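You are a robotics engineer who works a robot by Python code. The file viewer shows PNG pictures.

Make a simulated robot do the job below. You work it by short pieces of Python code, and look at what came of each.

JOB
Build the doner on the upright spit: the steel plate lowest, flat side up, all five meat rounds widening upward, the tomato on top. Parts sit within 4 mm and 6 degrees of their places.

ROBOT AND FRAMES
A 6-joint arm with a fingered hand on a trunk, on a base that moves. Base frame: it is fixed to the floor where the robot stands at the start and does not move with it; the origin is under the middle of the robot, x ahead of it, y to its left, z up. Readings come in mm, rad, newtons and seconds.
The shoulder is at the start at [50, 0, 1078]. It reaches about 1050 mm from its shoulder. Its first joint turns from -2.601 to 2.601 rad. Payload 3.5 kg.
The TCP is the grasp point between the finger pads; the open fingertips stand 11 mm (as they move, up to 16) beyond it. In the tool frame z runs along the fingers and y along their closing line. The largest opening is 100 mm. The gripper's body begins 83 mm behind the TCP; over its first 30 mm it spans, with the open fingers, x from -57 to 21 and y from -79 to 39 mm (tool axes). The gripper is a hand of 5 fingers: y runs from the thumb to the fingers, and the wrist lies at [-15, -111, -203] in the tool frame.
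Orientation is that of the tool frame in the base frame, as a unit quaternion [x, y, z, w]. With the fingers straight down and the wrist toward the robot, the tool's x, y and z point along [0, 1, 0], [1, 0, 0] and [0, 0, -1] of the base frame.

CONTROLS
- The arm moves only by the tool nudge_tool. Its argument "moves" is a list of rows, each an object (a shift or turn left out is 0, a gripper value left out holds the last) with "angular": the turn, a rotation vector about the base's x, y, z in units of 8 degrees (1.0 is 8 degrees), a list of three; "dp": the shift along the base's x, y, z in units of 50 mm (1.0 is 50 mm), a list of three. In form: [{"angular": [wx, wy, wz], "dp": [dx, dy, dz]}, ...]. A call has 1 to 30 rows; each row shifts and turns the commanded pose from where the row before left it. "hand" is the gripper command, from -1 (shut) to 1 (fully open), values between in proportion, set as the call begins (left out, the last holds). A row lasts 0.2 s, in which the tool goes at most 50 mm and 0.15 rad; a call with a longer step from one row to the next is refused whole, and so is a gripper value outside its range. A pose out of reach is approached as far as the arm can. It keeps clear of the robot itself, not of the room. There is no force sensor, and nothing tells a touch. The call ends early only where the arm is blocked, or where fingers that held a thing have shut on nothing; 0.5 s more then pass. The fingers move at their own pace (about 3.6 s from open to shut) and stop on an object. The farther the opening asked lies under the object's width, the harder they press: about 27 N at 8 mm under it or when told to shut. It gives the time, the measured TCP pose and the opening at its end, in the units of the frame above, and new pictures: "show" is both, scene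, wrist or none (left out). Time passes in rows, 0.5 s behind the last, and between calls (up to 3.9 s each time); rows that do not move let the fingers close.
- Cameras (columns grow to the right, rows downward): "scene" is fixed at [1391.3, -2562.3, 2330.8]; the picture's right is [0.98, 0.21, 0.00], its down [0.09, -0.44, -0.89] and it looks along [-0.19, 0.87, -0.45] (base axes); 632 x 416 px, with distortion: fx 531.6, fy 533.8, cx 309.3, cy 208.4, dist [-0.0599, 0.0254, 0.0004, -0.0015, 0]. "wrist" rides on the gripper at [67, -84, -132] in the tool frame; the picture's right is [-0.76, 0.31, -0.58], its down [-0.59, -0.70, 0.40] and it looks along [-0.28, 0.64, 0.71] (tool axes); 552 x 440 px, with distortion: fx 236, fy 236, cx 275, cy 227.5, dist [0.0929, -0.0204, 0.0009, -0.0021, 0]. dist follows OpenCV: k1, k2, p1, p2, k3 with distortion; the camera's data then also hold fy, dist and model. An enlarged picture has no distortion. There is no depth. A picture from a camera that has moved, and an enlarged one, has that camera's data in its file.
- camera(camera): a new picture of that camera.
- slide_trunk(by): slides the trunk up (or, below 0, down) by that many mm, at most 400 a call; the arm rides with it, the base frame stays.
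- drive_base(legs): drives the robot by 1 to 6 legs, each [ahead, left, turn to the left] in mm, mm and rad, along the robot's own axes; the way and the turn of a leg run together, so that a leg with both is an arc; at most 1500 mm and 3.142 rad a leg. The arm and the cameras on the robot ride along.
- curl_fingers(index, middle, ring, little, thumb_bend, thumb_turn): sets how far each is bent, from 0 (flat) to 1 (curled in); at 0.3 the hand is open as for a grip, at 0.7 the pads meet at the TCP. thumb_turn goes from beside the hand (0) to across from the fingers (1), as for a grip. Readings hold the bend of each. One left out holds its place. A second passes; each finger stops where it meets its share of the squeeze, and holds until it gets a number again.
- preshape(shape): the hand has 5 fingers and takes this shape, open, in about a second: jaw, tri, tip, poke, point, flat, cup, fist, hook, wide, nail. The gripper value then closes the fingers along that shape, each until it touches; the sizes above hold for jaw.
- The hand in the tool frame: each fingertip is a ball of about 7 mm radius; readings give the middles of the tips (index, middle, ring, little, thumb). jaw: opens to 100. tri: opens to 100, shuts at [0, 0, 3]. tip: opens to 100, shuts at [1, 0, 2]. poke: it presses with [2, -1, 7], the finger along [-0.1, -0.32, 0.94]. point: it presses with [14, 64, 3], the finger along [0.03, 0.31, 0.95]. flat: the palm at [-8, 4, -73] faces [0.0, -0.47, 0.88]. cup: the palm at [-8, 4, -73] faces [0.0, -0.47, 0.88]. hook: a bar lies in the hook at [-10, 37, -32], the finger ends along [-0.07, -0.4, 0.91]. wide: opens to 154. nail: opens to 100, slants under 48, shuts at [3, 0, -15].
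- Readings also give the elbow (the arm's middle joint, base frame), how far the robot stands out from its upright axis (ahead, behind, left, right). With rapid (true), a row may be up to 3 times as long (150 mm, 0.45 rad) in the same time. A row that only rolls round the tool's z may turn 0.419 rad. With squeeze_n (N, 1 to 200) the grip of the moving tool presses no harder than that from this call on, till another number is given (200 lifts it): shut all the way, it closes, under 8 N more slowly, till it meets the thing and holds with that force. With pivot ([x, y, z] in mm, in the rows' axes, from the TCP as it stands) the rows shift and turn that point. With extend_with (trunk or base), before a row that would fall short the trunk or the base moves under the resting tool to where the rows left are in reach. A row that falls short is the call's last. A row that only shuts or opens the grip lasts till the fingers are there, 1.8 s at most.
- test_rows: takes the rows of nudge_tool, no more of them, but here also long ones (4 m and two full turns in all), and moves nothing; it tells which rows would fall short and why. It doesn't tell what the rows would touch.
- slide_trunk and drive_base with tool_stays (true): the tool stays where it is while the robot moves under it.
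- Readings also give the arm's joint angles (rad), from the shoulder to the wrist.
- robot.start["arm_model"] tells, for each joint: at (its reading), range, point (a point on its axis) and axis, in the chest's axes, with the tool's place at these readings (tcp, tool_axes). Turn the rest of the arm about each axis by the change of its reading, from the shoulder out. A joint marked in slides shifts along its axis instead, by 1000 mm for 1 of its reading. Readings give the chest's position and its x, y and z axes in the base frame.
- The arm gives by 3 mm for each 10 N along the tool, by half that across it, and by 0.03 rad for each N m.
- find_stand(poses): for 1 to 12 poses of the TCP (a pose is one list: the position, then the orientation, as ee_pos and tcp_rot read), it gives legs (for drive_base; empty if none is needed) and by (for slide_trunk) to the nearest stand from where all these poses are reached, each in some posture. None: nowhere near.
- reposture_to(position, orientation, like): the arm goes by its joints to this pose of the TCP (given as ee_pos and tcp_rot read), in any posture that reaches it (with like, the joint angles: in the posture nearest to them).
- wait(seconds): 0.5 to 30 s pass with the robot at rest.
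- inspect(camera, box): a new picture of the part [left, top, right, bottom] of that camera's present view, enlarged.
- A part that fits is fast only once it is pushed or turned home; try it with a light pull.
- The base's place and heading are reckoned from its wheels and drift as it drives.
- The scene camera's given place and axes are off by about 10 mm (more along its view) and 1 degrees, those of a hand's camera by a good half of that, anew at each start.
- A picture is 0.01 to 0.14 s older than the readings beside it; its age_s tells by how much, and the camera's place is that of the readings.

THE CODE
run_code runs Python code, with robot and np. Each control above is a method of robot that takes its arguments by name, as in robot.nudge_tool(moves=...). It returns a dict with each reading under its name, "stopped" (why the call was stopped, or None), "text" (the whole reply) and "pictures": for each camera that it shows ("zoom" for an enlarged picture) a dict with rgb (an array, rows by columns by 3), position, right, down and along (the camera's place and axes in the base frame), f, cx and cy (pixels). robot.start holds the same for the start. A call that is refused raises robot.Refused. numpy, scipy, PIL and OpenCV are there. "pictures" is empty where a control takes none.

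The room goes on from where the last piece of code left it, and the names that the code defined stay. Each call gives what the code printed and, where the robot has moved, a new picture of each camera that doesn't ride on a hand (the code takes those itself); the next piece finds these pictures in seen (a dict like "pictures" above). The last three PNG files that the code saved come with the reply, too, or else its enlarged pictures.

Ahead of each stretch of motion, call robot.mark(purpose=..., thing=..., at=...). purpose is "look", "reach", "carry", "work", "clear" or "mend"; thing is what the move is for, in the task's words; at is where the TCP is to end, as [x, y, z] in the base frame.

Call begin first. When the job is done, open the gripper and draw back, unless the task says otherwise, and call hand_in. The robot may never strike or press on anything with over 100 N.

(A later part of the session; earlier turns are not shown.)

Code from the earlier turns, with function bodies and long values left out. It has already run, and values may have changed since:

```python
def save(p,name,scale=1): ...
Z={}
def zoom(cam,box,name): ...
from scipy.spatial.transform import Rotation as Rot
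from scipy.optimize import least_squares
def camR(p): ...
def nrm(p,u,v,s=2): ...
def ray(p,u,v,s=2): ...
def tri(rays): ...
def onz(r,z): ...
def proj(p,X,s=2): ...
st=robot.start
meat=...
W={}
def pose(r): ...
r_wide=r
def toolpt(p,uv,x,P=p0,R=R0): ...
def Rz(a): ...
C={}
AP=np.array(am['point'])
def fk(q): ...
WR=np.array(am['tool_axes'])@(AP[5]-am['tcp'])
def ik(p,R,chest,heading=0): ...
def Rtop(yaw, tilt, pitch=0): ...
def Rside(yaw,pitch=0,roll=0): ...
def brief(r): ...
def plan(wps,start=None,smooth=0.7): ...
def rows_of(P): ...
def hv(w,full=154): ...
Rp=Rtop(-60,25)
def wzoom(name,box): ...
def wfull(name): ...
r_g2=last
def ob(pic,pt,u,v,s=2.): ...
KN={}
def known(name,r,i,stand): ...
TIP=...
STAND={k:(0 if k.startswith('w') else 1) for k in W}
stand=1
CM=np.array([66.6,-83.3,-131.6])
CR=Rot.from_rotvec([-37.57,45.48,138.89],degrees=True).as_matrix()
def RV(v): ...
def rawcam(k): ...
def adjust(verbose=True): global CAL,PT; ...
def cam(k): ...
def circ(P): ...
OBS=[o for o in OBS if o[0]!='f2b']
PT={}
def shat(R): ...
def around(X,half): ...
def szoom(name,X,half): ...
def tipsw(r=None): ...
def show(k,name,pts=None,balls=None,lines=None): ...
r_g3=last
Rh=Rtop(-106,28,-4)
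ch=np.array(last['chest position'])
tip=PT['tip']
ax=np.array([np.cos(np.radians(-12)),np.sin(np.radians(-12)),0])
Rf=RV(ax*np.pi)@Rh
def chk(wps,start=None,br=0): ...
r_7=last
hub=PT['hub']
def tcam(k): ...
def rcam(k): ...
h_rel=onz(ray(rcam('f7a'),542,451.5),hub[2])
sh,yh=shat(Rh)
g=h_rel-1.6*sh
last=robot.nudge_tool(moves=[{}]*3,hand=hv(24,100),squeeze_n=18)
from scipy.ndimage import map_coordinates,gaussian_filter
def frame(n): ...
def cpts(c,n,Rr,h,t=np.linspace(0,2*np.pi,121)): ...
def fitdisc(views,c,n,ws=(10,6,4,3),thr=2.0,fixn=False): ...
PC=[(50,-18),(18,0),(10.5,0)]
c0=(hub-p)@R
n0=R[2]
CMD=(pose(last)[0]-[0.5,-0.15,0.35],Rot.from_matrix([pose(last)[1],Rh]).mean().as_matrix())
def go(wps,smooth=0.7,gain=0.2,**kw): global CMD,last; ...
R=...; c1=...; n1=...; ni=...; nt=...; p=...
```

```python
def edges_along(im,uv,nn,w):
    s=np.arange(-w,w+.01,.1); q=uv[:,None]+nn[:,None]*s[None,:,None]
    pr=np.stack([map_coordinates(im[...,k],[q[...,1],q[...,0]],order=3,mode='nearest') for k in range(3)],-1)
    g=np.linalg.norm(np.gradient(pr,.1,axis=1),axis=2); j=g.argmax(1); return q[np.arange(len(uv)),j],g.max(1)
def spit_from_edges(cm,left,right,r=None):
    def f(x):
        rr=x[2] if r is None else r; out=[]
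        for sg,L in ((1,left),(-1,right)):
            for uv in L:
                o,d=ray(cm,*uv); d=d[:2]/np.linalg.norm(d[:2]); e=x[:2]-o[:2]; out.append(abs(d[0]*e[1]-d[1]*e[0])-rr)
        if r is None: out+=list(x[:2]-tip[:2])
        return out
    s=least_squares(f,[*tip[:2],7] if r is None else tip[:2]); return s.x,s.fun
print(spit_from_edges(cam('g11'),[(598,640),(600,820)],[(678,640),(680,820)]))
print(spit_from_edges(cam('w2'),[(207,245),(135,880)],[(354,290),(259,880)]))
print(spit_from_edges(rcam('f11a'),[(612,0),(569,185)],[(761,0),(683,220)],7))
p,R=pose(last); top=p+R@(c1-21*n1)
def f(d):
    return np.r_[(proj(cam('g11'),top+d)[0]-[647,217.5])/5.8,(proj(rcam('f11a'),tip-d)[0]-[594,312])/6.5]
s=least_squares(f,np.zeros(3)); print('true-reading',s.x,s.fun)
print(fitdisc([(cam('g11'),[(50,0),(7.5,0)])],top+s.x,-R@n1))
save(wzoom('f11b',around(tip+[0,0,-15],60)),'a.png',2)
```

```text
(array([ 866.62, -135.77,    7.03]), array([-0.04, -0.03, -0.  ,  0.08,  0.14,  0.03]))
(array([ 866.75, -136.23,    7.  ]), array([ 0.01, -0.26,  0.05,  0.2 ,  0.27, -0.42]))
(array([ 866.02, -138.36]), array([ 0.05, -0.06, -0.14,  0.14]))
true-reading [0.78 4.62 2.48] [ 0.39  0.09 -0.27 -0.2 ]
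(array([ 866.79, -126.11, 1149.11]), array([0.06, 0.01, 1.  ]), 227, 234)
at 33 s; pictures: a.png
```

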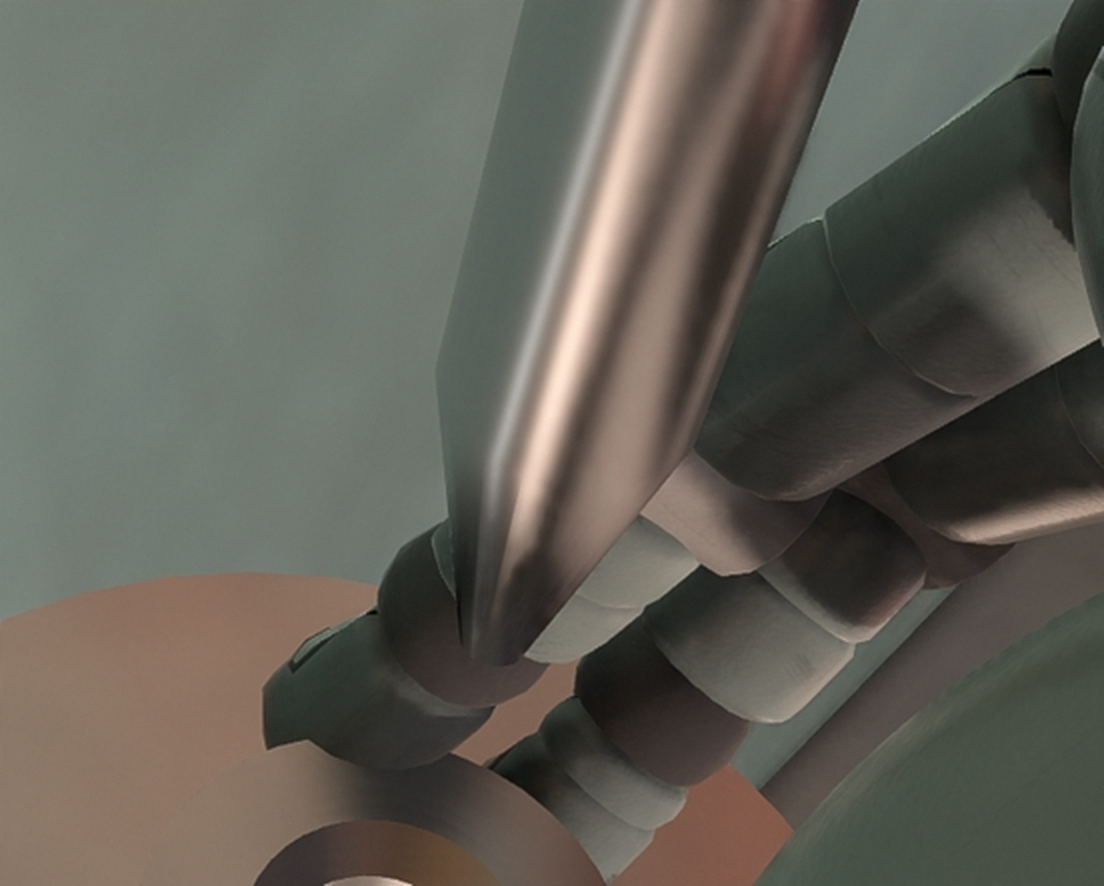

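```python
sx,res=spit_from_edges(rcam('f11b'),[(524,0),(436,372)],[(858,0),(696,448)],7); print(sx,res)
def f(d):
    return np.r_[(proj(cam('g11'),top+d)[0]-[647,217.5])/5.8,(proj(rcam('f11b'),tip-d)[0]-[497,643])/15]
s=least_squares(f,np.zeros(3)); print('true-reading',s.x,s.fun)
sp=0.6*sx+0.4*(tip-s.x)[:2]; print(sp)
def level(R,n):
    m=R@n; t=np.array([0,0,np.sign(m[2])]); v=np.cross(m,t); return RV(v/np.linalg.norm(v)*np.arcsin(np.linalg.norm(v)))@R
Rl=level(R,n1)
CMD=pose(last)
at=lambda z: np.r_[sp,z]-Rl@c1
robot.mark(purpose='carry',thing='steel plate',at=at(1040).tolist())
r=go([(at(1105),Rl,12),(at(1060),Rl,8),(at(1040),Rl,12)])
wzoom('f12a',around(pose(last)[0],140)); c2,n2,ni,nt=fitdisc([(tcam('f12a'),PC)],c1,n1); print(c2,n2,ni,nt)
show('f12a','a.png'); szoom('g12',tip+[-60,-40,-130],50); show('g12','b.png')
```

```text
[ 866.   -138.63] [ 0.01 -0.01 -0.06  0.06]
true-reading [0.68 4.06 2.79] [ 0.18  0.04 -0.13 -0.09]
[ 865.92 -139.12]
13 rows; off [1.43 0.27 1.19] [-0.12  0.08 -0.07]
t 35.9 stopped None pos [866.3, -137.4, 1046.9] rot [-0.019, 0.226, -0.059, 0.972] w 28.1 
 bend [0.59, 0.59, 1.0, 1.0, 0.58, 1.0] tips [[7.8, 19.6, 4.2], [-8.7, 21.3, 3.9], [-22.8, -19.5, -55.6], [-31.9, -16.7, -62.3], [1.0, -22.7, 3.4]] 
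 q [0.422, 1.255, 0.0, 0.159, 2.328, -1.658, 1.854] chest [147.8, 0.1, 1078.8]
[ 3.28 -1.02 -4.65] [ 0.43  0.07 -0.9 ] 236 286
at 36 s; pictures: scene, a.png, b.png
```

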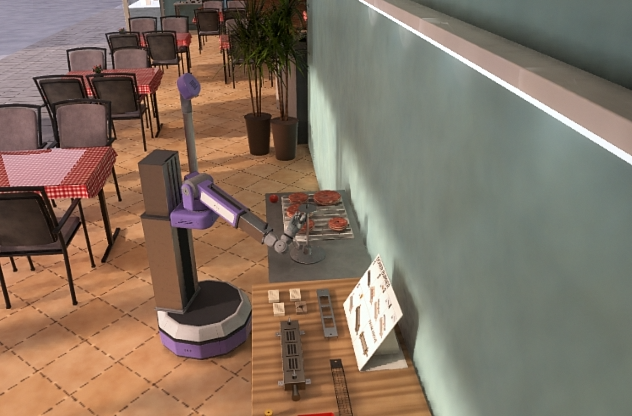

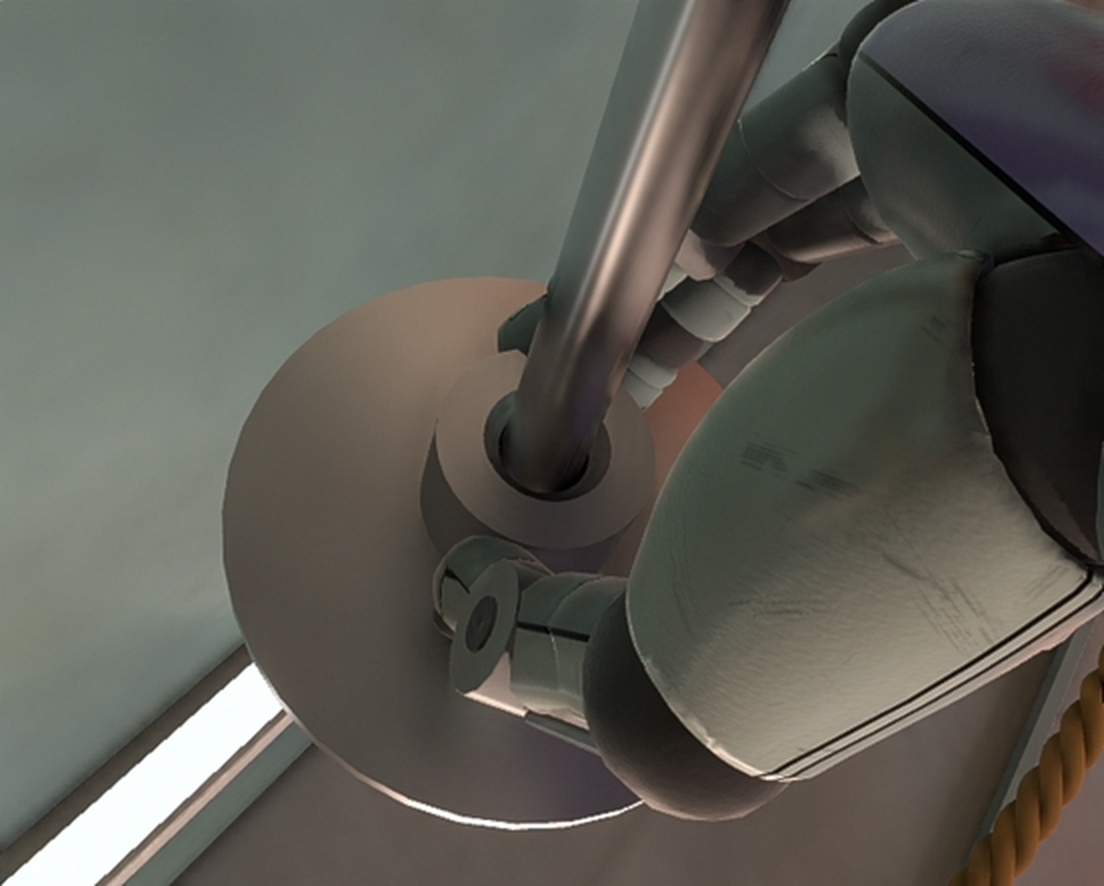

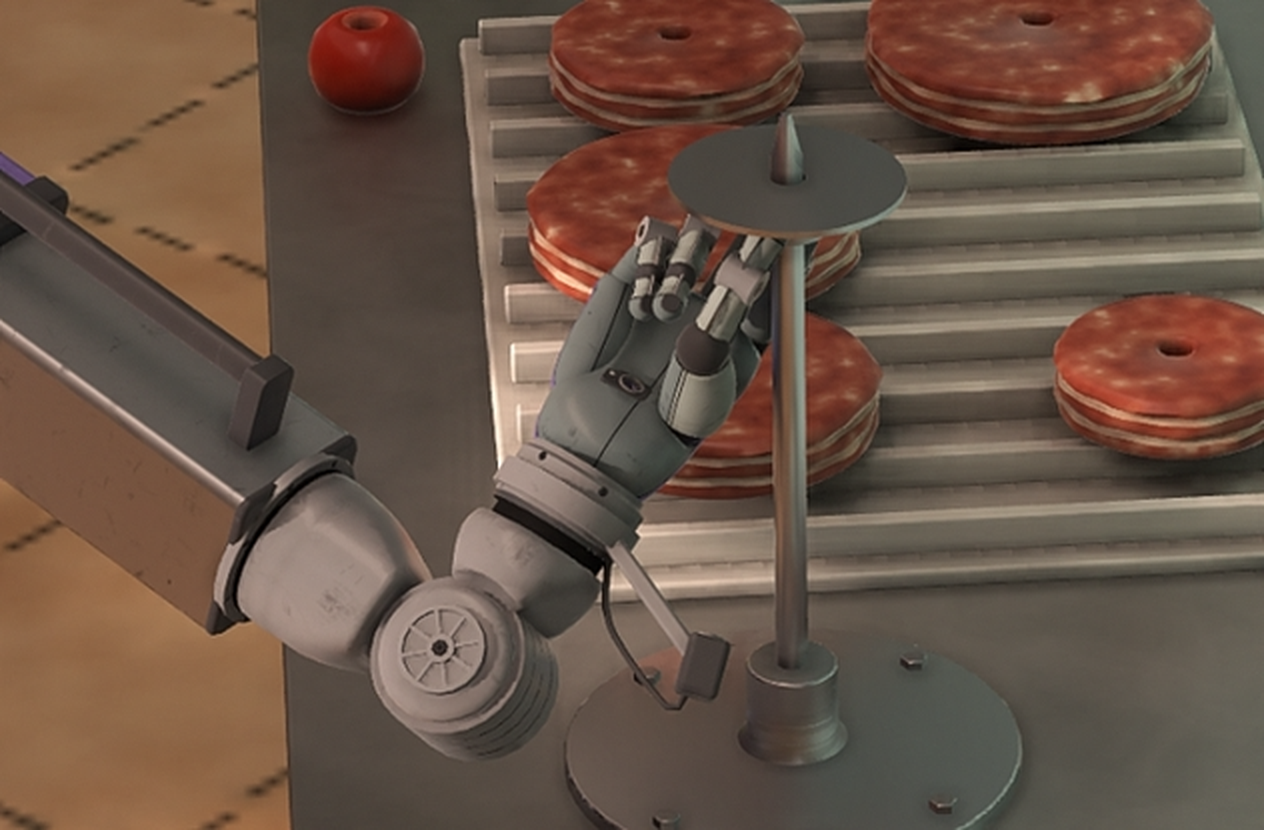

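```python
p,R=CMD
Rlow=Rz(np.radians(12))@np.array([[0,0,-1],[0,1,0],[1,0,0.]]).T
d=Rlow[:,2]
wps=[(np.r_[sp,896]-22*d,Rlow,16,0.11),(np.r_[sp,896]-85*d,Rlow,18)]
P=chk(wps,CMD)
t=robot.test_rows(moves=rows_of(P)); print(t['text'])
if 'every row is in reach' in t['text']:
    robot.mark(purpose='clear',thing='steel plate',at=wps[-1][0].tolist())
    last=robot.nudge_tool(moves=[{}],hand=hv(50,100))
    r=go(wps)
    szoom('g13',tip+[-60,-20,-200],40); show('g13','b.png')
    wfull('f13'); show('f13','a.png')
```

```text
[ 865. -138. 1046.] [ 751. -248.  877.] [ 0.42  1.25  0.    0.16  2.33 -1.66  1.85] side 150 cam [ 858. -230.  904.]
[ 865. -138. 1044.] [ 749. -248.  877.] [ 0.42  1.25  0.    0.16  2.33 -1.65  1.86] side 151 cam [ 856. -230.  903.]
[ 864. -138. 1037.] [ 739. -250.  876.] [ 0.43  1.24  0.    0.15  2.3  -1.63  1.91] side 157 cam [ 848. -230.  895.]
[ 862. -139. 1024.] [ 725. -254.  876.] [ 0.45  1.24  0.    0.14  2.25 -1.59  1.98] side 167 cam [ 835. -231.  885.]
[ 860. -139. 1009.] [ 711. -258.  877.] [ 0.46  1.23  0.    0.13  2.19 -1.56  2.07] side 178 cam [ 820. -233.  874.]
[ 858. -140.  995.] [ 698. -262.  879.] [ 0.48  1.23  0.    0.12  2.13 -1.52  2.16] side 189 cam [ 806. -234.  865.]
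[ 856. -140.  981.] [ 688. -266.  883.] [ 0.5   1.23  0.    0.11  2.07 -1.49  2.25] side 200 cam [ 793. -236.  856.]
[ 854. -141.  967.] [ 680. -271.  887.] [ 0.51  1.24  0.    0.11  2.   -1.47  2.34] side 209 cam [ 781. -238.  850.]
[ 852. -141.  953.] [ 673. -276.  891.] [ 0.52  1.24  0.    0.1   1.92 -1.44  2.44] side 218 cam [ 769. -241.  844.]
[ 850. -142.  938.] [ 669. -280.  896.] [ 0.53  1.25  0.    0.1   1.85 -1.43  2.54] side 225 cam [ 758. -244.  839.]
[ 848. -143.  924.] [ 667. -285.  901.] [ 0.54  1.26  0.    0.1   1.77 -1.42  2.65] side 231 cam [ 748. -246.  835.]
[ 846. -143.  910.] [ 667. -290.  906.] [ 0.55  1.27  0.    0.1   1.7  -1.42  2.74] side 236 cam [ 740. -249.  832.]
[ 840. -144.  900.] [ 664. -294.  910.] [ 0.56  1.27  0.    0.1   1.64 -1.42  2.82] side 242 cam [ 730. -253.  830.]
[ 827. -147.  896.] [ 651. -298.  911.] [ 0.58  1.27  0.    0.09  1.61 -1.44  2.84] side 254 cam [ 716. -256.  829.]
[ 810. -151.  896.] [ 634. -302.  911.] [ 0.6   1.27  0.    0.08  1.6  -1.46  2.83] side 269 cam [ 698. -260.  829.]
[ 794. -154.  896.] [ 619. -305.  911.] [ 0.62  1.26  0.    0.07  1.6  -1.48  2.83] side 282 cam [ 683. -263.  829.]
[ 785. -156.  896.] [ 609. -307.  911.] [ 0.64  1.26  0.    0.06  1.59 -1.5   2.83] side 291 cam [ 673. -265.  829.]
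[ 783. -157.  896.] [ 607. -308.  911.] [ 0.64  1.26  0.    0.06  1.59 -1.5   2.83] side 293 cam [ 671. -266.  829.]
every row is in reach
fingertips at the last pose, as now bent (base frame): [[783.0, -136.0, 889.0], [783.0, -135.0, 906.0], [733.0, -186.0, 919.0], [726.0, -186.0, 928.0], [791.0, -178.0, 896.0]]
17 rows; off [-1.08 -0.5   1.7 ] [ 0.02 -0.16 -0.14]
t 42.4 stopped None pos [781.7, -157.3, 897.7] rot [-0.073, 0.702, 0.073, 0.704] w 50.4 
 bend [0.5, 0.5, 0.94, 0.96, 0.5, 1.0] tips [[9.1, 32.6, 4.2], [-9.1, 32.9, 3.8], [-24.0, -16.2, -41.3], [-33.5, -16.8, -48.8], [0.7, -33.1, 3.2]] 
 q [0.644, 1.255, 0.0, 0.058, 1.597, -1.497, 2.82] chest [147.5, -1.2, 1077.7]
at 42 s; pictures: scene, b.png, a.png
```

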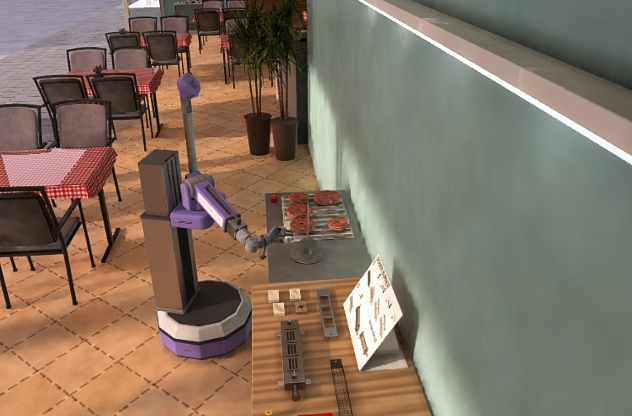

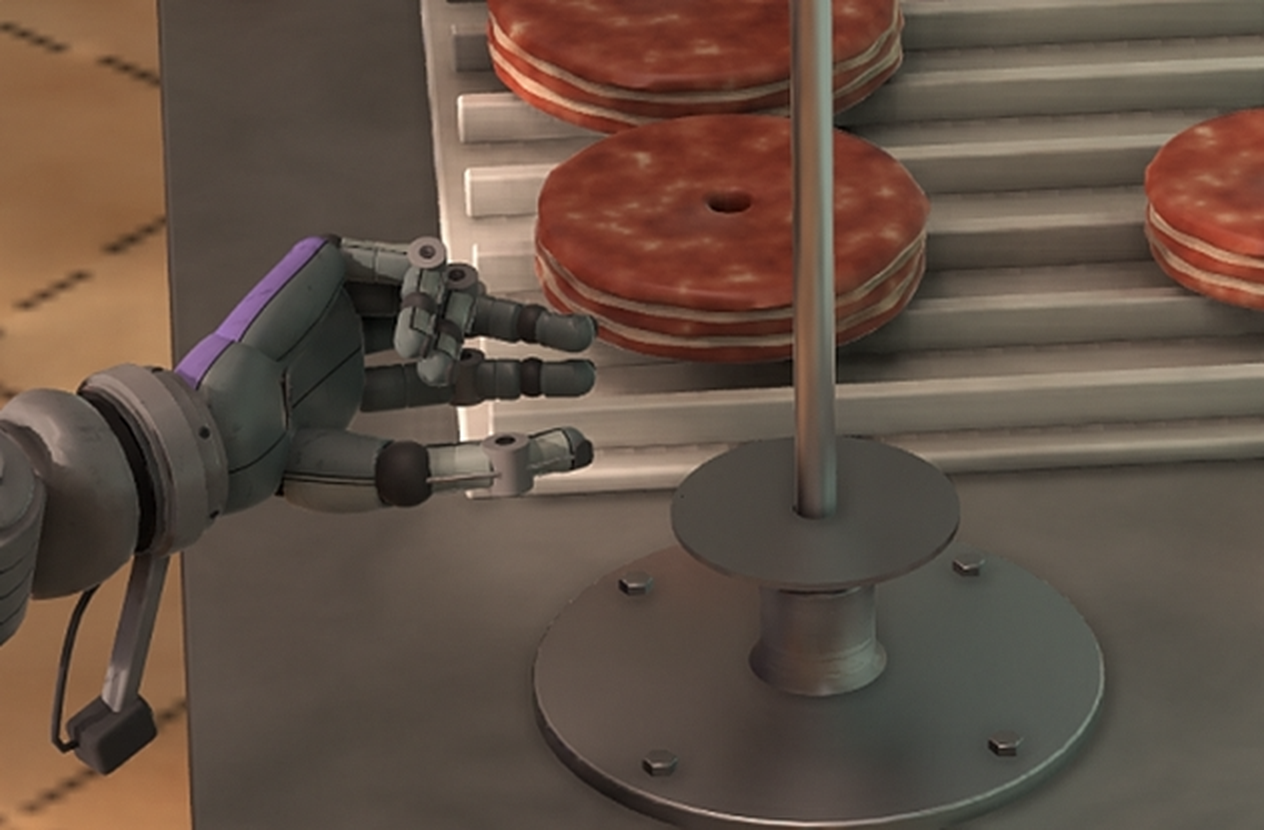

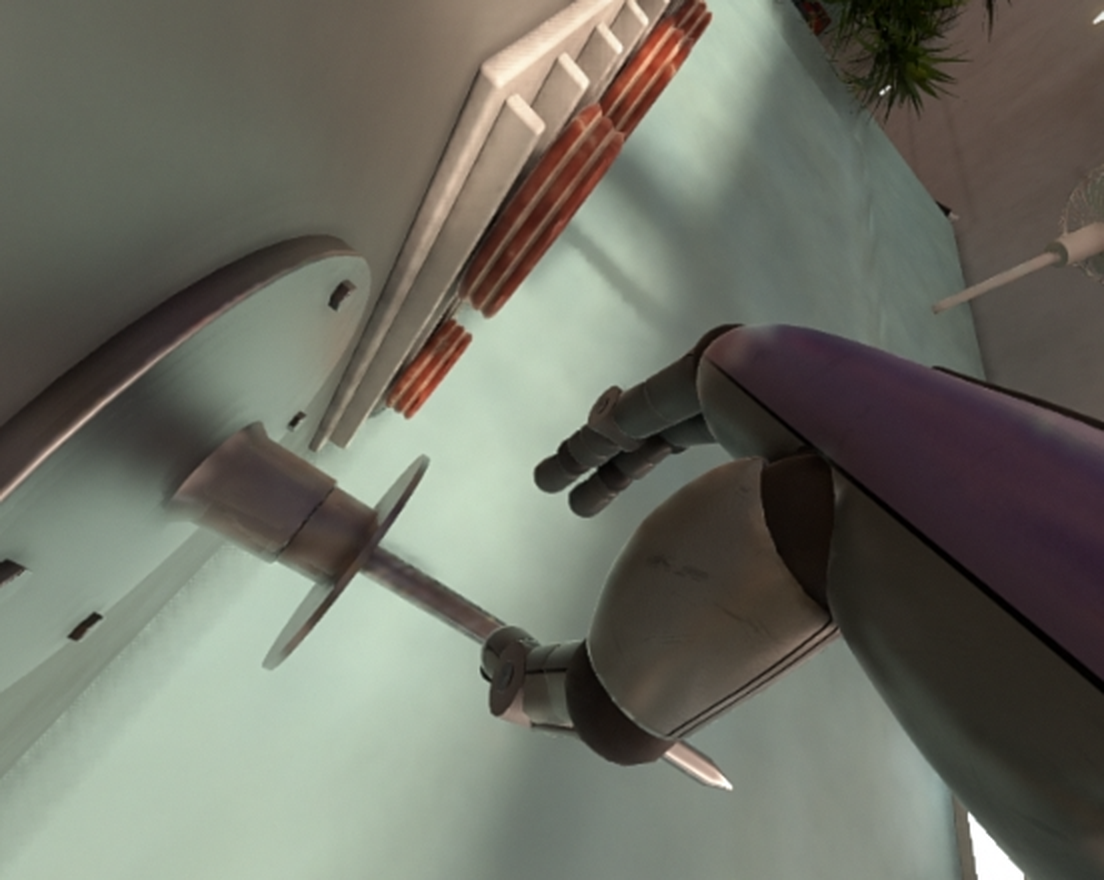

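```python
wzoom('f13a',[200,10,350,165]); show('f13a','a.png')
wzoom('f13b',[20,125,260,335]); show('f13b','b.png',[PT[k] for k in PT])
for k in PT: print(k,proj(cam('f13b'),PT[k]))
wzoom('f13c',[330,360,390,408]); show('f13c','c.png',[tip]); print(proj(cam('f13c'),tip))
print(fitdisc([(cam('g13'),[(50,0)])],[866.5,-135.8,851],[0,0,1]))
print(onz(ray(cam('g13'),815,508),851))
```

```text
E [[860.67 268.54]]
b_far_left [[678.21 103.47]]
b_far_right [[575.23 362.92]]
b_near_left [[ 46.19 683.16]]
b_near_right [[191.66 769.8 ]]
board [[603.74 427.09]]
collar [[592.97 562.86]]
hub [[120.09 998.5 ]]
plate [[420.75 686.13]]
rib [[662.38 421.3 ]]
tip [[1458.6  1099.81]]
[[632.64 542.69]]
(array([ 870.45, -153.2 ,  862.32]), array([ 0.01, -0.03,  1.  ]), 93, 108)
[ 865.92 -132.4   851.  ]
at 42 s; pictures: a.png, b.png, c.png
```

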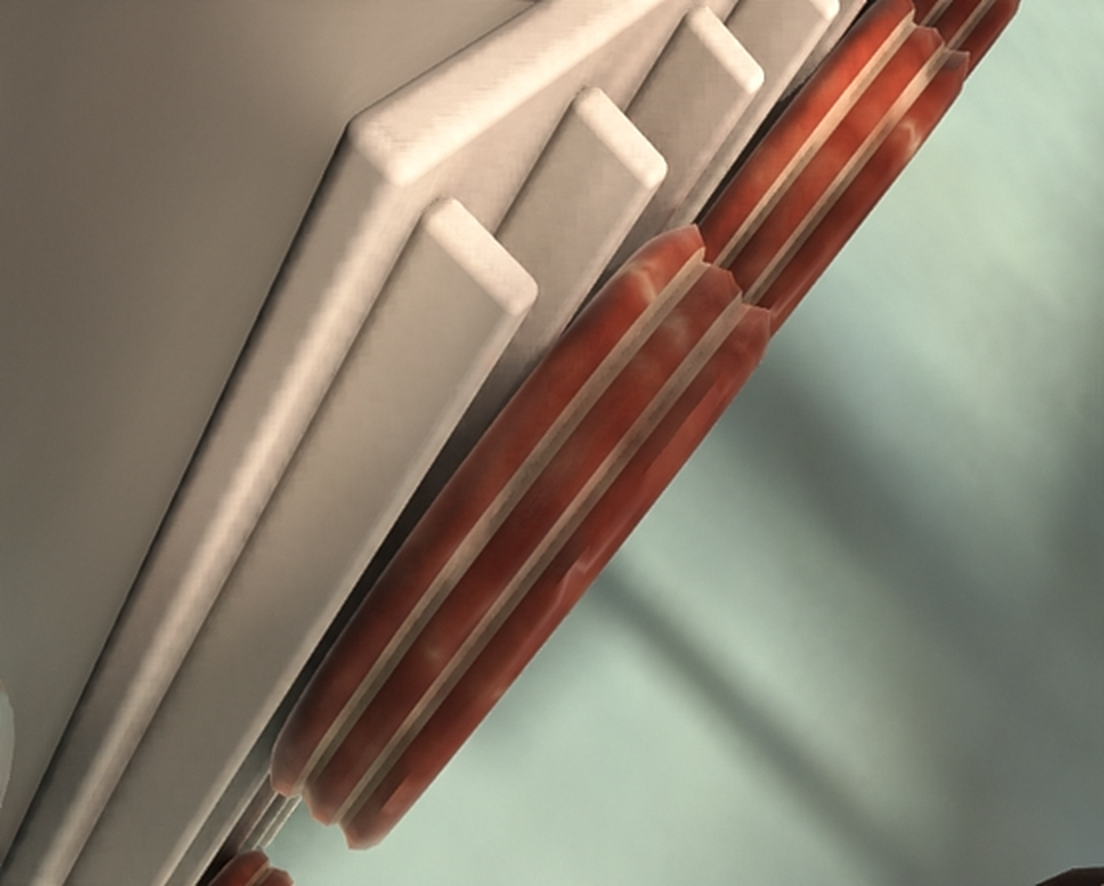

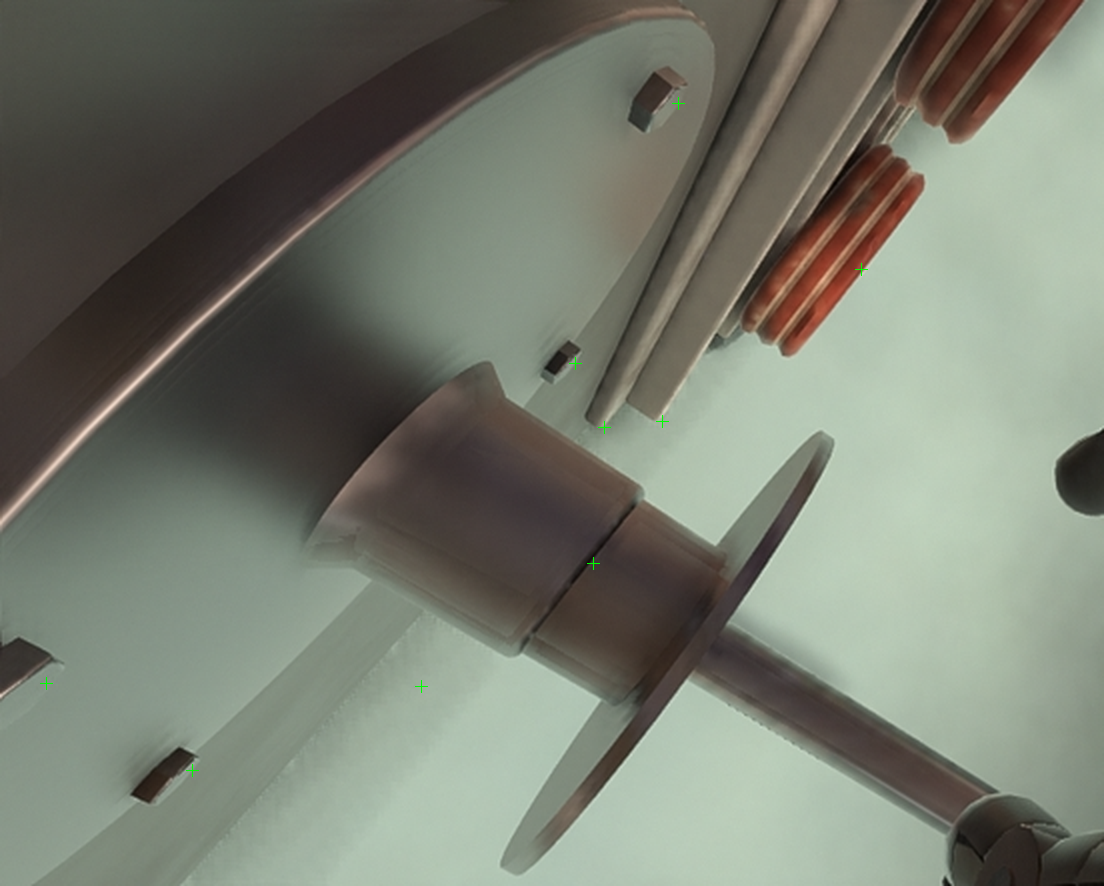

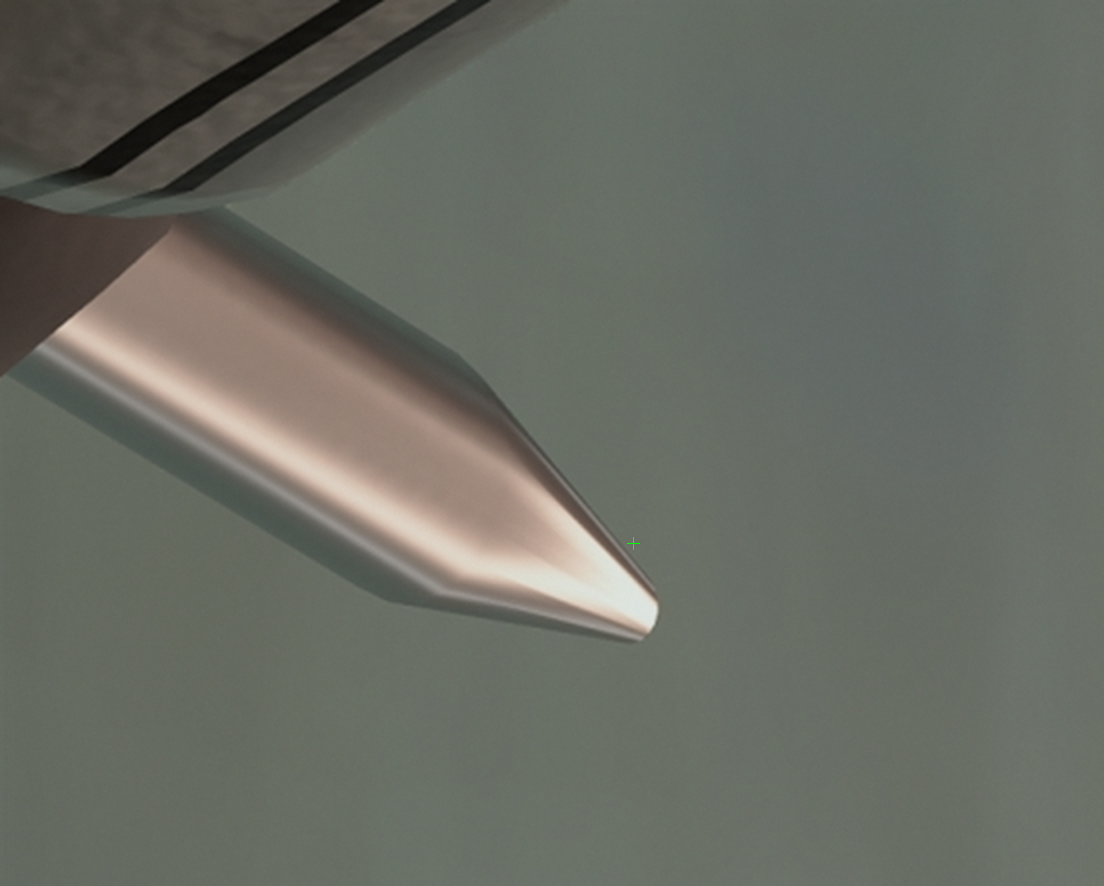

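```python
for k,s_ in (('f4a','g4'),('f5a','g5')):
    c,n,ni,nt=fitdisc([(rcam(k),[(50,0),(7.5,0)])],PT['plate'],[0,0,1],ws=(14,8,4,3)); sh,yh=shat(Rp); e=c-PT['plate']
    print(k,e@sh,e@yh,e[2],'tilt s,y',57.3*n@sh,57.3*n@yh,ni,nt)
ob('f13b','b_far_left',668,104,3); ob('f13b','b_far_right',568,364,3); ob('f13b','b_near_right',176,780,3); ob('f13b','collar',584,573,3); ob('f13c','tip',633,612,8); ob('f11b','tip',497,643,8)
CH={0:np.array([0.9,-0.7,1078.2]),1:np.array([148,0.3,1077.8])}
def jac(p,R,ch):
    q=ik(p,R,ch)[0]; S=ch+AP[1]; w=p+R@WR; a=(w-S)/np.linalg.norm(w-S); b=np.array([np.sin(-q[0]),-np.cos(-q[0]),0]); m=R@np.array([0,0.6023,0.7983])
    A=np.array([[0,0,-1],b,[0,0,0],a,RV(a*q[4])@b,m]); Pn=[S,S,S,w,w,w]
    V=np.array([-np.cross(A[i],Pn[i]) for i in range(6)]); V[2]=a*1000
    return A/1000,V/1000   # per mrad (or mm)
def dk(J,dq,X): 
    om=dq@J[0]; return X+np.cross(om,X)+dq@J[1],RV(om)
KP={'k0':pose(st),'k1':pose(r_wide)}
for i in range(4): KP['k2%d'%i]=pose(r_g2); KP['k3%d'%i]=pose(r_g3)
KN['top']=(1,top); KP['top']=W['f11a']; ob('g11','top',647,217.5,5)
def adjust(verbose=True):
    global CAL,PT
    for k in W: STAND.setdefault(k,stand)
    names=sorted({o[1] for o in OBS if o[1] not in KN})
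    views=sorted({tuple(W[o[0]][0]) for o in OBS if o[0] in W})
    ns=stand+1
    D=[nrm(Z[o[0]],o[2],o[3]) for o in OBS]; RC={o[0]:(rawcam(o[0]) if o[0] in W else (Z[o[0]]['position'],camR(Z[o[0]]))) for o in OBS}
    JJ={k:jac(*W[k],CH[STAND[k]]) for k in RC if k in W}; JK={k:jac(*KP[k],CH[KN[k][0]]) for k in KN}
    DT=[nrm(Z[t[0]],t[2],t[3]) for t in TIP]
    X0=[PT[n] if n in PT else tri([ray(cam(o[0]),o[2],o[3]) for o in OBS if o[1]==n])[0] for n in names]
    n0=18; x0=np.r_[np.zeros(n0+3*ns+6*len(views)),np.ravel(X0)]
    def un(x):
        S=x[n0:n0+3*ns].reshape(-1,3); V=x[n0+3*ns:n0+3*ns+6*len(views)].reshape(-1,6); P=dict(zip(names,x[n0+3*ns+6*len(views):].reshape(-1,3))); return S,V,P
    def f(x):
        S,V,P=un(x); res=[]; Rw=RV(x[3:6]/1000); Rs=RV(x[9:12]/1000); VR=RV(V[:,3:]/1000); SR=[Rz(s[2]/1000) for s in S]; dq=x[12:18]; CC={}
        for k,(c,R) in RC.items():
            if k in W:
                i=views.index(tuple(W[k][0])); s=STAND[k]
                c=c+R@x[:3]+V[i,:3]; c,dR=dk(JJ[k],dq,c); R=dR@VR[i]@R@Rw; c=SR[s]@c+[S[s,0],S[s,1],0]; R=SR[s]@R
            else: c=c+R@x[6:9]; R=R@Rs
            CC[k]=c,R
        for o,d in zip(OBS,D):
            c,R=CC[o[0]]
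            if o[1] in KN: s,X=KN[o[1]]; X=SR[s]@dk(JK[o[1]],dq,X)[0]+[S[s,0],S[s,1],0]
            else: X=P[o[1]]
            e=(X-c)@R; res+=list((e[:2]/e[2]-d[:2]/d[2])*2*Z[o[0]]['f']/o[4])
        for t,d in zip(TIP,DT):
            e=(np.array(t[1])-CM-CR@x[:3])@(CR@Rw); res+=list((e[:2]/e[2]-d[:2]/d[2])*2*Z[t[0]]['f']/t[4])
        res+=list(x[:3]/[3,3,6])+list(x[3:6]/7)+list(x[6:9]/[8,8,15])+list(x[9:12]/12)+list(dq/[4,4,2,4,4,4])
        res+=list(S[-1]*100)+list(np.ravel(np.diff(S,axis=0)/[3,3,5]))+list(np.ravel(V/[.7,.7,.7,1.5,1.5,1.5]))
        B=np.array([P[k] for k in names if k.startswith('b_')])
        res+=list((B[:,2]-B[:,2].mean())/0.1)+list((P['tip']-P['collar'])[:2]/0.2)+list((B.mean(0)-P['collar'])[:2]/0.2)
        return np.array(res)
    s=least_squares(f,x0,max_nfev=8); x=s.x; S,V,PT=un(x); CAL=dict(x=x[:12],dq=x[12:18],S=S,V=dict(zip(views,V)))
    sd=np.sqrt(np.diag(np.linalg.inv(s.jac.T@s.jac))); SP=un(sd)[2]
    if verbose:
        print('wrist',x[:6],'scene',x[6:12],'dq',x[12:18],'stands',S.ravel(),'cost',2*s.cost,len(s.fun)-len(x)); print(V)
        for n in names: print(n,PT[n],SP[n])
        for i,o in enumerate(OBS):
            if np.abs(s.fun[2*i:2*i+2]).max()>2: print('resid',o,s.fun[2*i:2*i+2])
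def cam(k):
    z=dict(Z[k]); x=CAL['x']
    if k in W:
        c,R=rawcam(k); v=CAL['V'].get(tuple(W[k][0]),np.zeros(6)); si=STAND.get(k,stand); s=CAL['S'][si] if si<len(CAL['S']) else np.zeros(3)
        c=c+R@x[:3]+v[:3]; c,dR=dk(jac(*W[k],CH[si]),CAL.get('dq',np.zeros(6)),c); R=dR@RV(v[3:]/1000)@R@RV(x[3:6]/1000); c=Rz(s[2]/1000)@c+[s[0],s[1],0]; R=Rz(s[2]/1000)@R
    else: R=camR(z); c=z['position']+R@x[6:9]; R=R@RV(x[9:12]/1000)
    z.update(position=c,right=R[:,0],down=R[:,1],along=R[:,2]); return z
adjust()
```

```text
f4a -0.30912873983917394 0.30150470515546546 -1.0310915025459053 tilt s,y -0.003619317528123485 0.03695022480166149 193 196
f5a 1.1962943539798605 -2.418925334249963 -0.30674371398561107 tilt s,y 1.114638692596679 1.7865928866733969 180 197
wrist [ 1.41  1.21  8.45  7.98 -4.3   2.38] scene [ 1.09 -1.24 -1.14 -4.66  0.6   8.19] dq [ 0.55 -1.71 -2.55 -1.26 -0.45 -0.57] stands [-1.28 -1.07 -0.19 -0.   -0.   -0.  ] cost 36.45248685276806 109
[[-0.05  0.04 -0.02 -0.27 -0.46  0.24]
 [ 0.41 -0.02 -0.39 -0.64  0.09 -0.39]
 [ 0.28 -0.24  0.13  0.43 -0.65 -0.2 ]
 [-0.05  0.46 -0.4  -0.35  0.    0.05]
 [-0.12 -0.59  0.36 -0.23  0.18  0.14]
 [-0.54  0.21 -0.03  0.16  0.4  -0.23]
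 [-0.13  0.22 -0.3   0.59  0.05 -0.2 ]
 [ 0.25 -0.19  0.13 -0.2  -0.22  0.05]
 [-0.13 -0.12  0.03 -0.09  0.07 -0.06]]
E [984.04 157.13 837.08] [1.58 2.98 2.03]
b_far_left [790.29 -97.98 791.82] [1.23 2.01 1.23]
b_far_right [903.62 -63.57 791.82] [1.25 2.22 1.23]
b_near_left [ 825.26 -211.58  791.83] [1.3  2.04 1.23]
b_near_right [ 938.39 -176.79  791.84] [1.34 2.28 1.23]
board [1093.24   76.24  788.31] [1.69 3.07 2.1 ]
collar [ 864.41 -137.44  828.86] [1.23 2.09 1.26]
hub [1043.55 -194.28  802.42] [1.37 2.52 1.34]
plate [1106.93  -64.17  802.53] [1.37 2.66 1.43]
rib [1078.86   87.19  807.76] [1.67 3.   2.03]
tip [ 864.42 -137.46 1093.2 ] [1.23 2.07 1.24]
resid ('g11', 'top', 647, 217.5, 5) [-0.87  2.02]
at 42 s; pictures: none, as the robot has not moved
```

```python
tip=PT['tip']; ZR=PT['rib'][2]+0.3; ZT=ZR-26.5
a=onz(ray(cam('s3'),31,172),ZR); b=onz(ray(cam('s3'),999,125),ZR); ang=np.arctan2(*(b-a)[1::-1]); T=Rz(ang); print(np.degrees(ang))
for uv in [(52,197),(60,269),(68,342),(76,418),(81,497),(91,578),(98,661),(107,748)]: print('rib',onz(ray(cam('s1'),*uv),ZR)@T)
DI={}
for k,(c,l,r_) in meat.items():
    C[k]=onz(ray(cam('s1'),*c),PT['E'][2]); DI[k]=np.linalg.norm(onz(ray(cam('s1'),*l),ZR+27)-onz(ray(cam('s1'),*r_),ZR+27)); print(k,C[k],C[k]@T,DI[k])
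TOM=onz(ray(cam('s5'),631,441),ZT+26); print('tomato',TOM,TOM@T)
def seg(a,b,r,n=5): return [np.r_[np.array(a)+(np.array(b)-np.array(a))*t,r] for t in np.linspace(0,1,n)]
def handmodel(tips):
    S=[]; M=[(6,29,-81),(-11,31,-81),(-28,26,-78),(-46,17,-78),(0,-45,-52)]
    for i,(m,t) in enumerate(zip(M,tips)):
        m=np.array(m,float);t=np.array(t,float); L1,L2=[(43,43),(47,45),(43,43),(34,36),(33,25)][i]; d=np.linalg.norm(t-m); u=(t-m)/d
        a=np.clip((L1**2-L2**2+d*d)/(2*d),0,L1); nn=np.cross(u,[1,0,0])*(1 if i<4 else -1); k=m+u*a+nn*np.sqrt(L1**2-a*a)
        S+=seg(m,k,9)+seg(k,t,7.3)
    for x in (10,-10,-30,-48): S+=seg((x,22 if x>-40 else 12,-80),(max(min(x,5),-35),-55,-122),11,7)
    S+=seg((5,-38,-95),(2,-44,-62),15,3)
    m=np.array([0,0.6023,0.7983]); S+=seg(WR+m*70,WR+m*45,40,2)+[np.r_[WR,50]]+[np.r_[CM+[3,-6,-7],22]]
    return np.array(S)
ON=list('ABCDE'); STACK=[(50,ZT+70)]
def clear(p,R,HM,skip=''):
    X=HM[:,:3]@R.T+p; rr=HM[:,3]; w=p+R@WR; S=ch+AP[1]; u=(w-S)/np.linalg.norm(w-S)
    F=np.array(seg(w-u*130,w-u*400,62,10)); X=np.vstack([X,F[:,:3]]); rr=np.r_[rr,F[:,3]]
    def cyl(c,Rr,z1): return (np.hypot(np.maximum(np.linalg.norm(X[:,:2]-c[:2],axis=1)-Rr,0),np.maximum(X[:,2]-z1,0))-rr).min()
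    U=X@T
    o={'spit':cyl(tip,7,tip[2]),'stack':min(cyl(tip,*s) for s in STACK),'table':(np.hypot(np.maximum(560-U[:,0],0),np.maximum(U[:,2]-ZT,0))-rr).min(),'wall':(1110-U[:,0]-rr).min(),'tom':(np.linalg.norm(X-TOM,axis=1)-30-rr).min()}
    for k in ON:
        if k not in skip: o[k]=cyl(C[k],DI[k]/2,ZR+30)
    return {k:round(float(v)) for k,v in o.items() if v<45}
def chk(wps,tips=None,start=None,br=0,every=1):
    P=plan(wps,start or CMD); HM=handmodel(tips if tips is not None else last['fingertips'])
    for p,R in P[::every]+([P[-1]] if every>1 else []): print(p.round(),(p+R@WR).round(),ik(p,R,ch)[br],clear(p,R,HM))
    if start is None: print(robot.test_rows(moves=rows_of(P if len(P)<=31 else [P[i] for i in np.linspace(0,len(P)-1,30).astype(int)]))['text'].split('\n')[0])
    return P
Re=Rtop(-60,33); sh,yh=shat(Re); gE=C['E']+11*sh
def slerp(A,B,t): return RV(Rot.from_matrix(B@A.T).as_rotvec()*t)@A
wps=[([770,-150,1130],slerp(CMD[1],Re,0.5),45,0.145),([830,-20,1170],slerp(CMD[1],Re,0.75),45,0.145),([gE[0]-10,gE[1]-10,960],Re,45,0.145),([gE[0],gE[1],875],Re,40)]
P=chk(wps,r_wide['fingertips'])
```

```text
16.667322347196418
rib [681.29 310.11 808.06]
rib [681.76 250.2  808.06]
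rib [682.17 191.28 808.06]
rib [682.48 131.82 808.06]
rib [681.65  72.04 808.06]
rib [682.47  12.53 808.06]
rib [682.21 -46.41 808.06]
rib [ 682.49 -106.23  808.06]
A [680.99 442.32 837.08] [779.24 228.41 837.08] 129.58938572612692
B [859.17 494.51 837.08] [964.91 227.31 837.08] 176.9793123676974
C [729.18 266.5  837.08] [774.98  46.16 837.08] 161.00031842149647
D [781.08  95.73 837.08] [ 775.73 -132.31  837.08] 145.0706289540487
E [984.1  157.59 837.08] [ 987.95 -131.28  837.08] 112.8393169140361
tomato [516.98 439.05 807.56] [621.18 272.33 807.56]
[ 783. -157.  896.] [ 607. -308.  911.] [ 0.64  1.26  0.    0.06  1.59 -1.5   2.83] {'table': 23}
[ 782. -157.  899.] [ 606. -307.  913.] [ 0.64  1.26  0.    0.06  1.6  -1.49  2.84] {'table': 25}
[ 782. -156.  910.] [ 600. -301.  919.] [ 0.64  1.27  0.    0.05  1.64 -1.47  2.9 ] {'table': 32}
[ 781. -156.  931.] [ 591. -289.  933.] [ 0.63  1.28  0.    0.03  1.71 -1.4   3.01] {}
[ 779. -155.  954.] [ 581. -275.  949.] [ 0.62  1.3   0.    0.01  1.77 -1.33  3.13] {}
[ 778. -155.  975.] [ 572. -260.  967.] [ 0.6   1.33  0.   -0.01  1.83 -1.24 -3.04] {}
[ 777. -154.  998.] [ 564. -244.  987.] [ 0.59  1.37  0.   -0.03  1.87 -1.13 -2.91] {}
[ 776. -153. 1021.] [ 556. -227. 1010.] [ 0.56  1.41  0.   -0.05  1.9  -1.01 -2.78] {}
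[ 775. -153. 1042.] [ 551. -211. 1034.] [ 0.54  1.46  0.   -0.07  1.9  -0.89 -2.64] {}
[ 774. -152. 1065.] [ 546. -194. 1061.] [ 0.51  1.53  0.   -0.08  1.87 -0.75 -2.47] {}
[ 772. -151. 1086.] [ 542. -179. 1088.] [ 0.48  1.6   0.   -0.09  1.79 -0.62 -2.26] {}
[ 771. -150. 1108.] [ 540. -163. 1119.] [ 0.44  1.68  0.   -0.1   1.61 -0.49 -1.96] {}
[ 774. -143. 1127.] [ 542. -142. 1147.] [ 0.39  1.75  0.   -0.1   1.29 -0.37 -1.52] {}
[ 782. -125. 1138.] [ 552. -111. 1168.] [ 0.3   1.81  0.   -0.1   0.76 -0.3  -0.9 ] {}
[ 793. -100. 1145.] [ 567.  -75. 1189.] [ 0.2   1.86  0.   -0.09  0.1  -0.33 -0.16] {}
[ 805.  -75. 1153.] [ 582.  -41. 1210.] [ 0.1   1.9   0.   -0.07 -0.28 -0.45  0.31] {}
[ 816.  -51. 1160.] [ 599.  -10. 1231.] [ 0.02  1.93  0.   -0.05 -0.45 -0.6   0.58] {}
[ 829.  -26. 1162.] [ 618.   20. 1248.] [-0.05  1.95  0.   -0.03 -0.55 -0.73  0.77] {}
[ 847.   -1. 1146.] [ 642.   48. 1244.] [-0.11  1.92  0.   -0.   -0.62 -0.81  0.94] {}
[ 868.   22. 1119.] [ 669.   72. 1227.] [-0.15  1.87  0.    0.02 -0.67 -0.86  1.09] {}
[ 890.   47. 1088.] [ 697.   97. 1208.] [-0.19  1.82  0.    0.05 -0.69 -0.9   1.23] {}
[ 911.   71. 1060.] [ 725.  119. 1190.] [-0.22  1.77  0.    0.07 -0.69 -0.94  1.35] {}
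[ 933.   96. 1029.] [ 754.  141. 1170.] [-0.25  1.73  0.    0.1  -0.68 -0.98  1.47] {}
[955. 121. 999.] [ 783.  162. 1150.] [-0.27  1.69  0.    0.13 -0.65 -1.    1.57] {}
[974. 142. 970.] [ 808.  179. 1128.] [-0.29  1.65  0.    0.16 -0.63 -1.02  1.65] {}
[986. 155. 934.] [ 823.  190. 1096.] [-0.3   1.6   0.    0.18 -0.62 -1.    1.72] {}
[991. 160. 899.] [ 829.  195. 1061.] [-0.3   1.54  0.    0.18 -0.64 -0.96  1.76] {}
[993. 163. 879.] [ 831.  197. 1041.] [-0.3   1.51  0.    0.19 -0.66 -0.94  1.79] {'E': 40}
[994. 163. 875.] [ 831.  198. 1037.] [-0.3   1.51  0.    0.19 -0.66 -0.93  1.79] {'E': 37}
would fall short: row 4, 5, 6, 7, 8, 9, 10, 11, 12, 13, 14, 15, 16, 17, 24, 25 (row 4: joint 6 at its end (1 is at the shoulder); short by 21.0 mm and 0.122 rad; another posture of the arm reaches the last pose; with extend_with the robot looks for a place from which the rows are in reach)
at 42 s; pictures: scene
```

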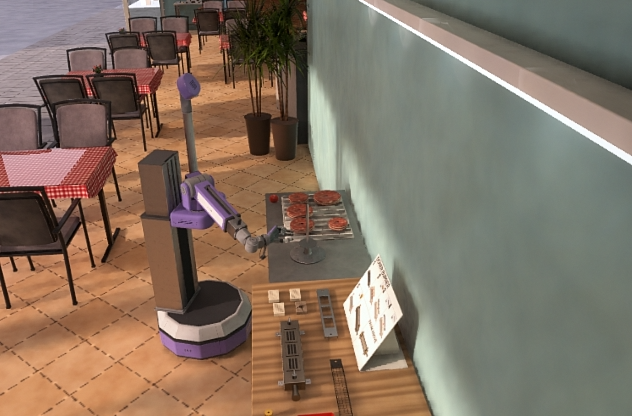

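```python
def jw(q0,qs,v=45,wv=0.14,n=8):
    out=[]
    for q1 in qs:
        for t in np.linspace(0,1,n+1)[1:]:
            p,R=fk(np.array(q0)*(1-t)+np.array(q1)*t); U,_,Vt=np.linalg.svd(R); out.append((p+ch,U@Vt,v,wv))
        q0=q1
    return out
q0=ik(*CMD,ch)[0]; q1=ik([gE[0]-10,gE[1]-5,925],Re,ch)[0]
qm=q0*0.35+q1*0.65; qm[3]=0.02; qm[1]=1.68
wps=jw(q0,[qm,q1])+[([gE[0],gE[1],875],Re,35)]
P=chk(wps,r_wide['fingertips'])
```

```text
[ 783. -157.  896.] [ 607. -308.  911.] [ 0.64  1.26  0.    0.06  1.59 -1.5   2.83] {'table': 23}
[ 783. -155.  896.] [ 608. -306.  913.] [ 0.64  1.26  0.    0.06  1.58 -1.5   2.82] {'table': 24}
[ 786. -144.  894.] [ 615. -299.  921.] [ 0.62  1.27  0.    0.06  1.54 -1.49  2.79] {'table': 30}
[ 791. -125.  891.] [ 628. -283.  935.] [ 0.58  1.3   0.    0.06  1.44 -1.47  2.75] {'table': 42}
[ 796. -107.  888.] [ 640. -267.  950.] [ 0.54  1.33  0.    0.05  1.35 -1.45  2.7 ] {}
[799. -90. 886.] [ 651. -249.  965.] [ 0.5   1.36  0.    0.05  1.26 -1.42  2.66] {'spit': 38}
[802. -75. 885.] [ 661. -231.  980.] [ 0.46  1.38  0.    0.05  1.17 -1.4   2.61] {'spit': 24, 'D': 35}
[805. -62. 884.] [ 669. -214.  994.] [ 0.42  1.41  0.    0.05  1.08 -1.38  2.57] {'spit': 22, 'table': 42, 'D': 25}
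[808. -49. 885.] [ 677. -195. 1008.] [ 0.38  1.44  0.    0.04  0.99 -1.36  2.52] {'spit': 32, 'table': 36, 'D': 16}
[810. -38. 886.] [ 683. -176. 1023.] [ 0.35  1.46  0.    0.04  0.89 -1.34  2.48] {'table': 33, 'D': 10}
[812. -28. 889.] [ 688. -157. 1036.] [ 0.31  1.49  0.    0.04  0.81 -1.32  2.44] {'table': 32, 'D': 8}
[815. -19. 893.] [ 692. -138. 1050.] [ 0.27  1.52  0.    0.04  0.72 -1.3   2.39] {'table': 34, 'D': 8}
[817. -10. 899.] [ 695. -119. 1063.] [ 0.23  1.54  0.    0.03  0.63 -1.28  2.35] {'table': 38, 'D': 9}
[820.  -2. 906.] [ 697.  -99. 1077.] [ 0.2   1.57  0.    0.03  0.54 -1.26  2.31] {'table': 45, 'D': 11}
[823.   6. 915.] [ 698.  -80. 1090.] [ 0.16  1.59  0.    0.03  0.45 -1.24  2.26] {'D': 15}
[826.  13. 924.] [ 698.  -61. 1103.] [ 0.12  1.62  0.    0.03  0.36 -1.22  2.22] {'D': 21}
[829.  21. 936.] [ 696.  -41. 1116.] [ 0.08  1.65  0.    0.02  0.27 -1.2   2.18] {'D': 31}
[833.  28. 947.] [ 697.  -22. 1127.] [ 0.04  1.67  0.    0.02  0.18 -1.18  2.13] {'D': 43}
[845.  36. 948.] [ 706.   -3. 1130.] [ 0.    1.67  0.    0.03  0.09 -1.15  2.09] {}
[863.  46. 943.] [ 724.   18. 1127.] [-0.04  1.66  0.    0.05 -0.   -1.13  2.04] {}
[881.  56. 939.] [ 741.   39. 1122.] [-0.07  1.65  0.    0.07 -0.09 -1.11  2.  ] {}
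[900.  69. 934.] [ 757.   63. 1117.] [-0.11  1.64  0.    0.09 -0.18 -1.09  1.95] {}
[918.  84. 931.] [ 773.   87. 1112.] [-0.15  1.63  0.    0.1  -0.27 -1.07  1.91] {}
[935.  99. 929.] [ 787.  112. 1107.] [-0.19  1.62  0.    0.12 -0.36 -1.05  1.86] {}
[952. 117. 927.] [ 799.  138. 1101.] [-0.23  1.61  0.    0.14 -0.45 -1.03  1.82] {}
[968. 137. 926.] [ 811.  165. 1094.] [-0.26  1.6   0.    0.16 -0.54 -1.01  1.78] {}
[981. 153. 918.] [ 820.  186. 1082.] [-0.29  1.58  0.    0.17 -0.61 -0.99  1.75] {}
[989. 161. 895.] [ 827.  195. 1057.] [-0.3   1.54  0.    0.18 -0.64 -0.95  1.77] {}
[993. 163. 878.] [ 831.  197. 1040.] [-0.3   1.51  0.    0.19 -0.66 -0.93  1.79] {'E': 40}
[994. 163. 875.] [ 831.  198. 1037.] [-0.3   1.51  0.    0.19 -0.66 -0.93  1.79] {'E': 37}
every row is in reach
at 42 s; pictures: scene
```

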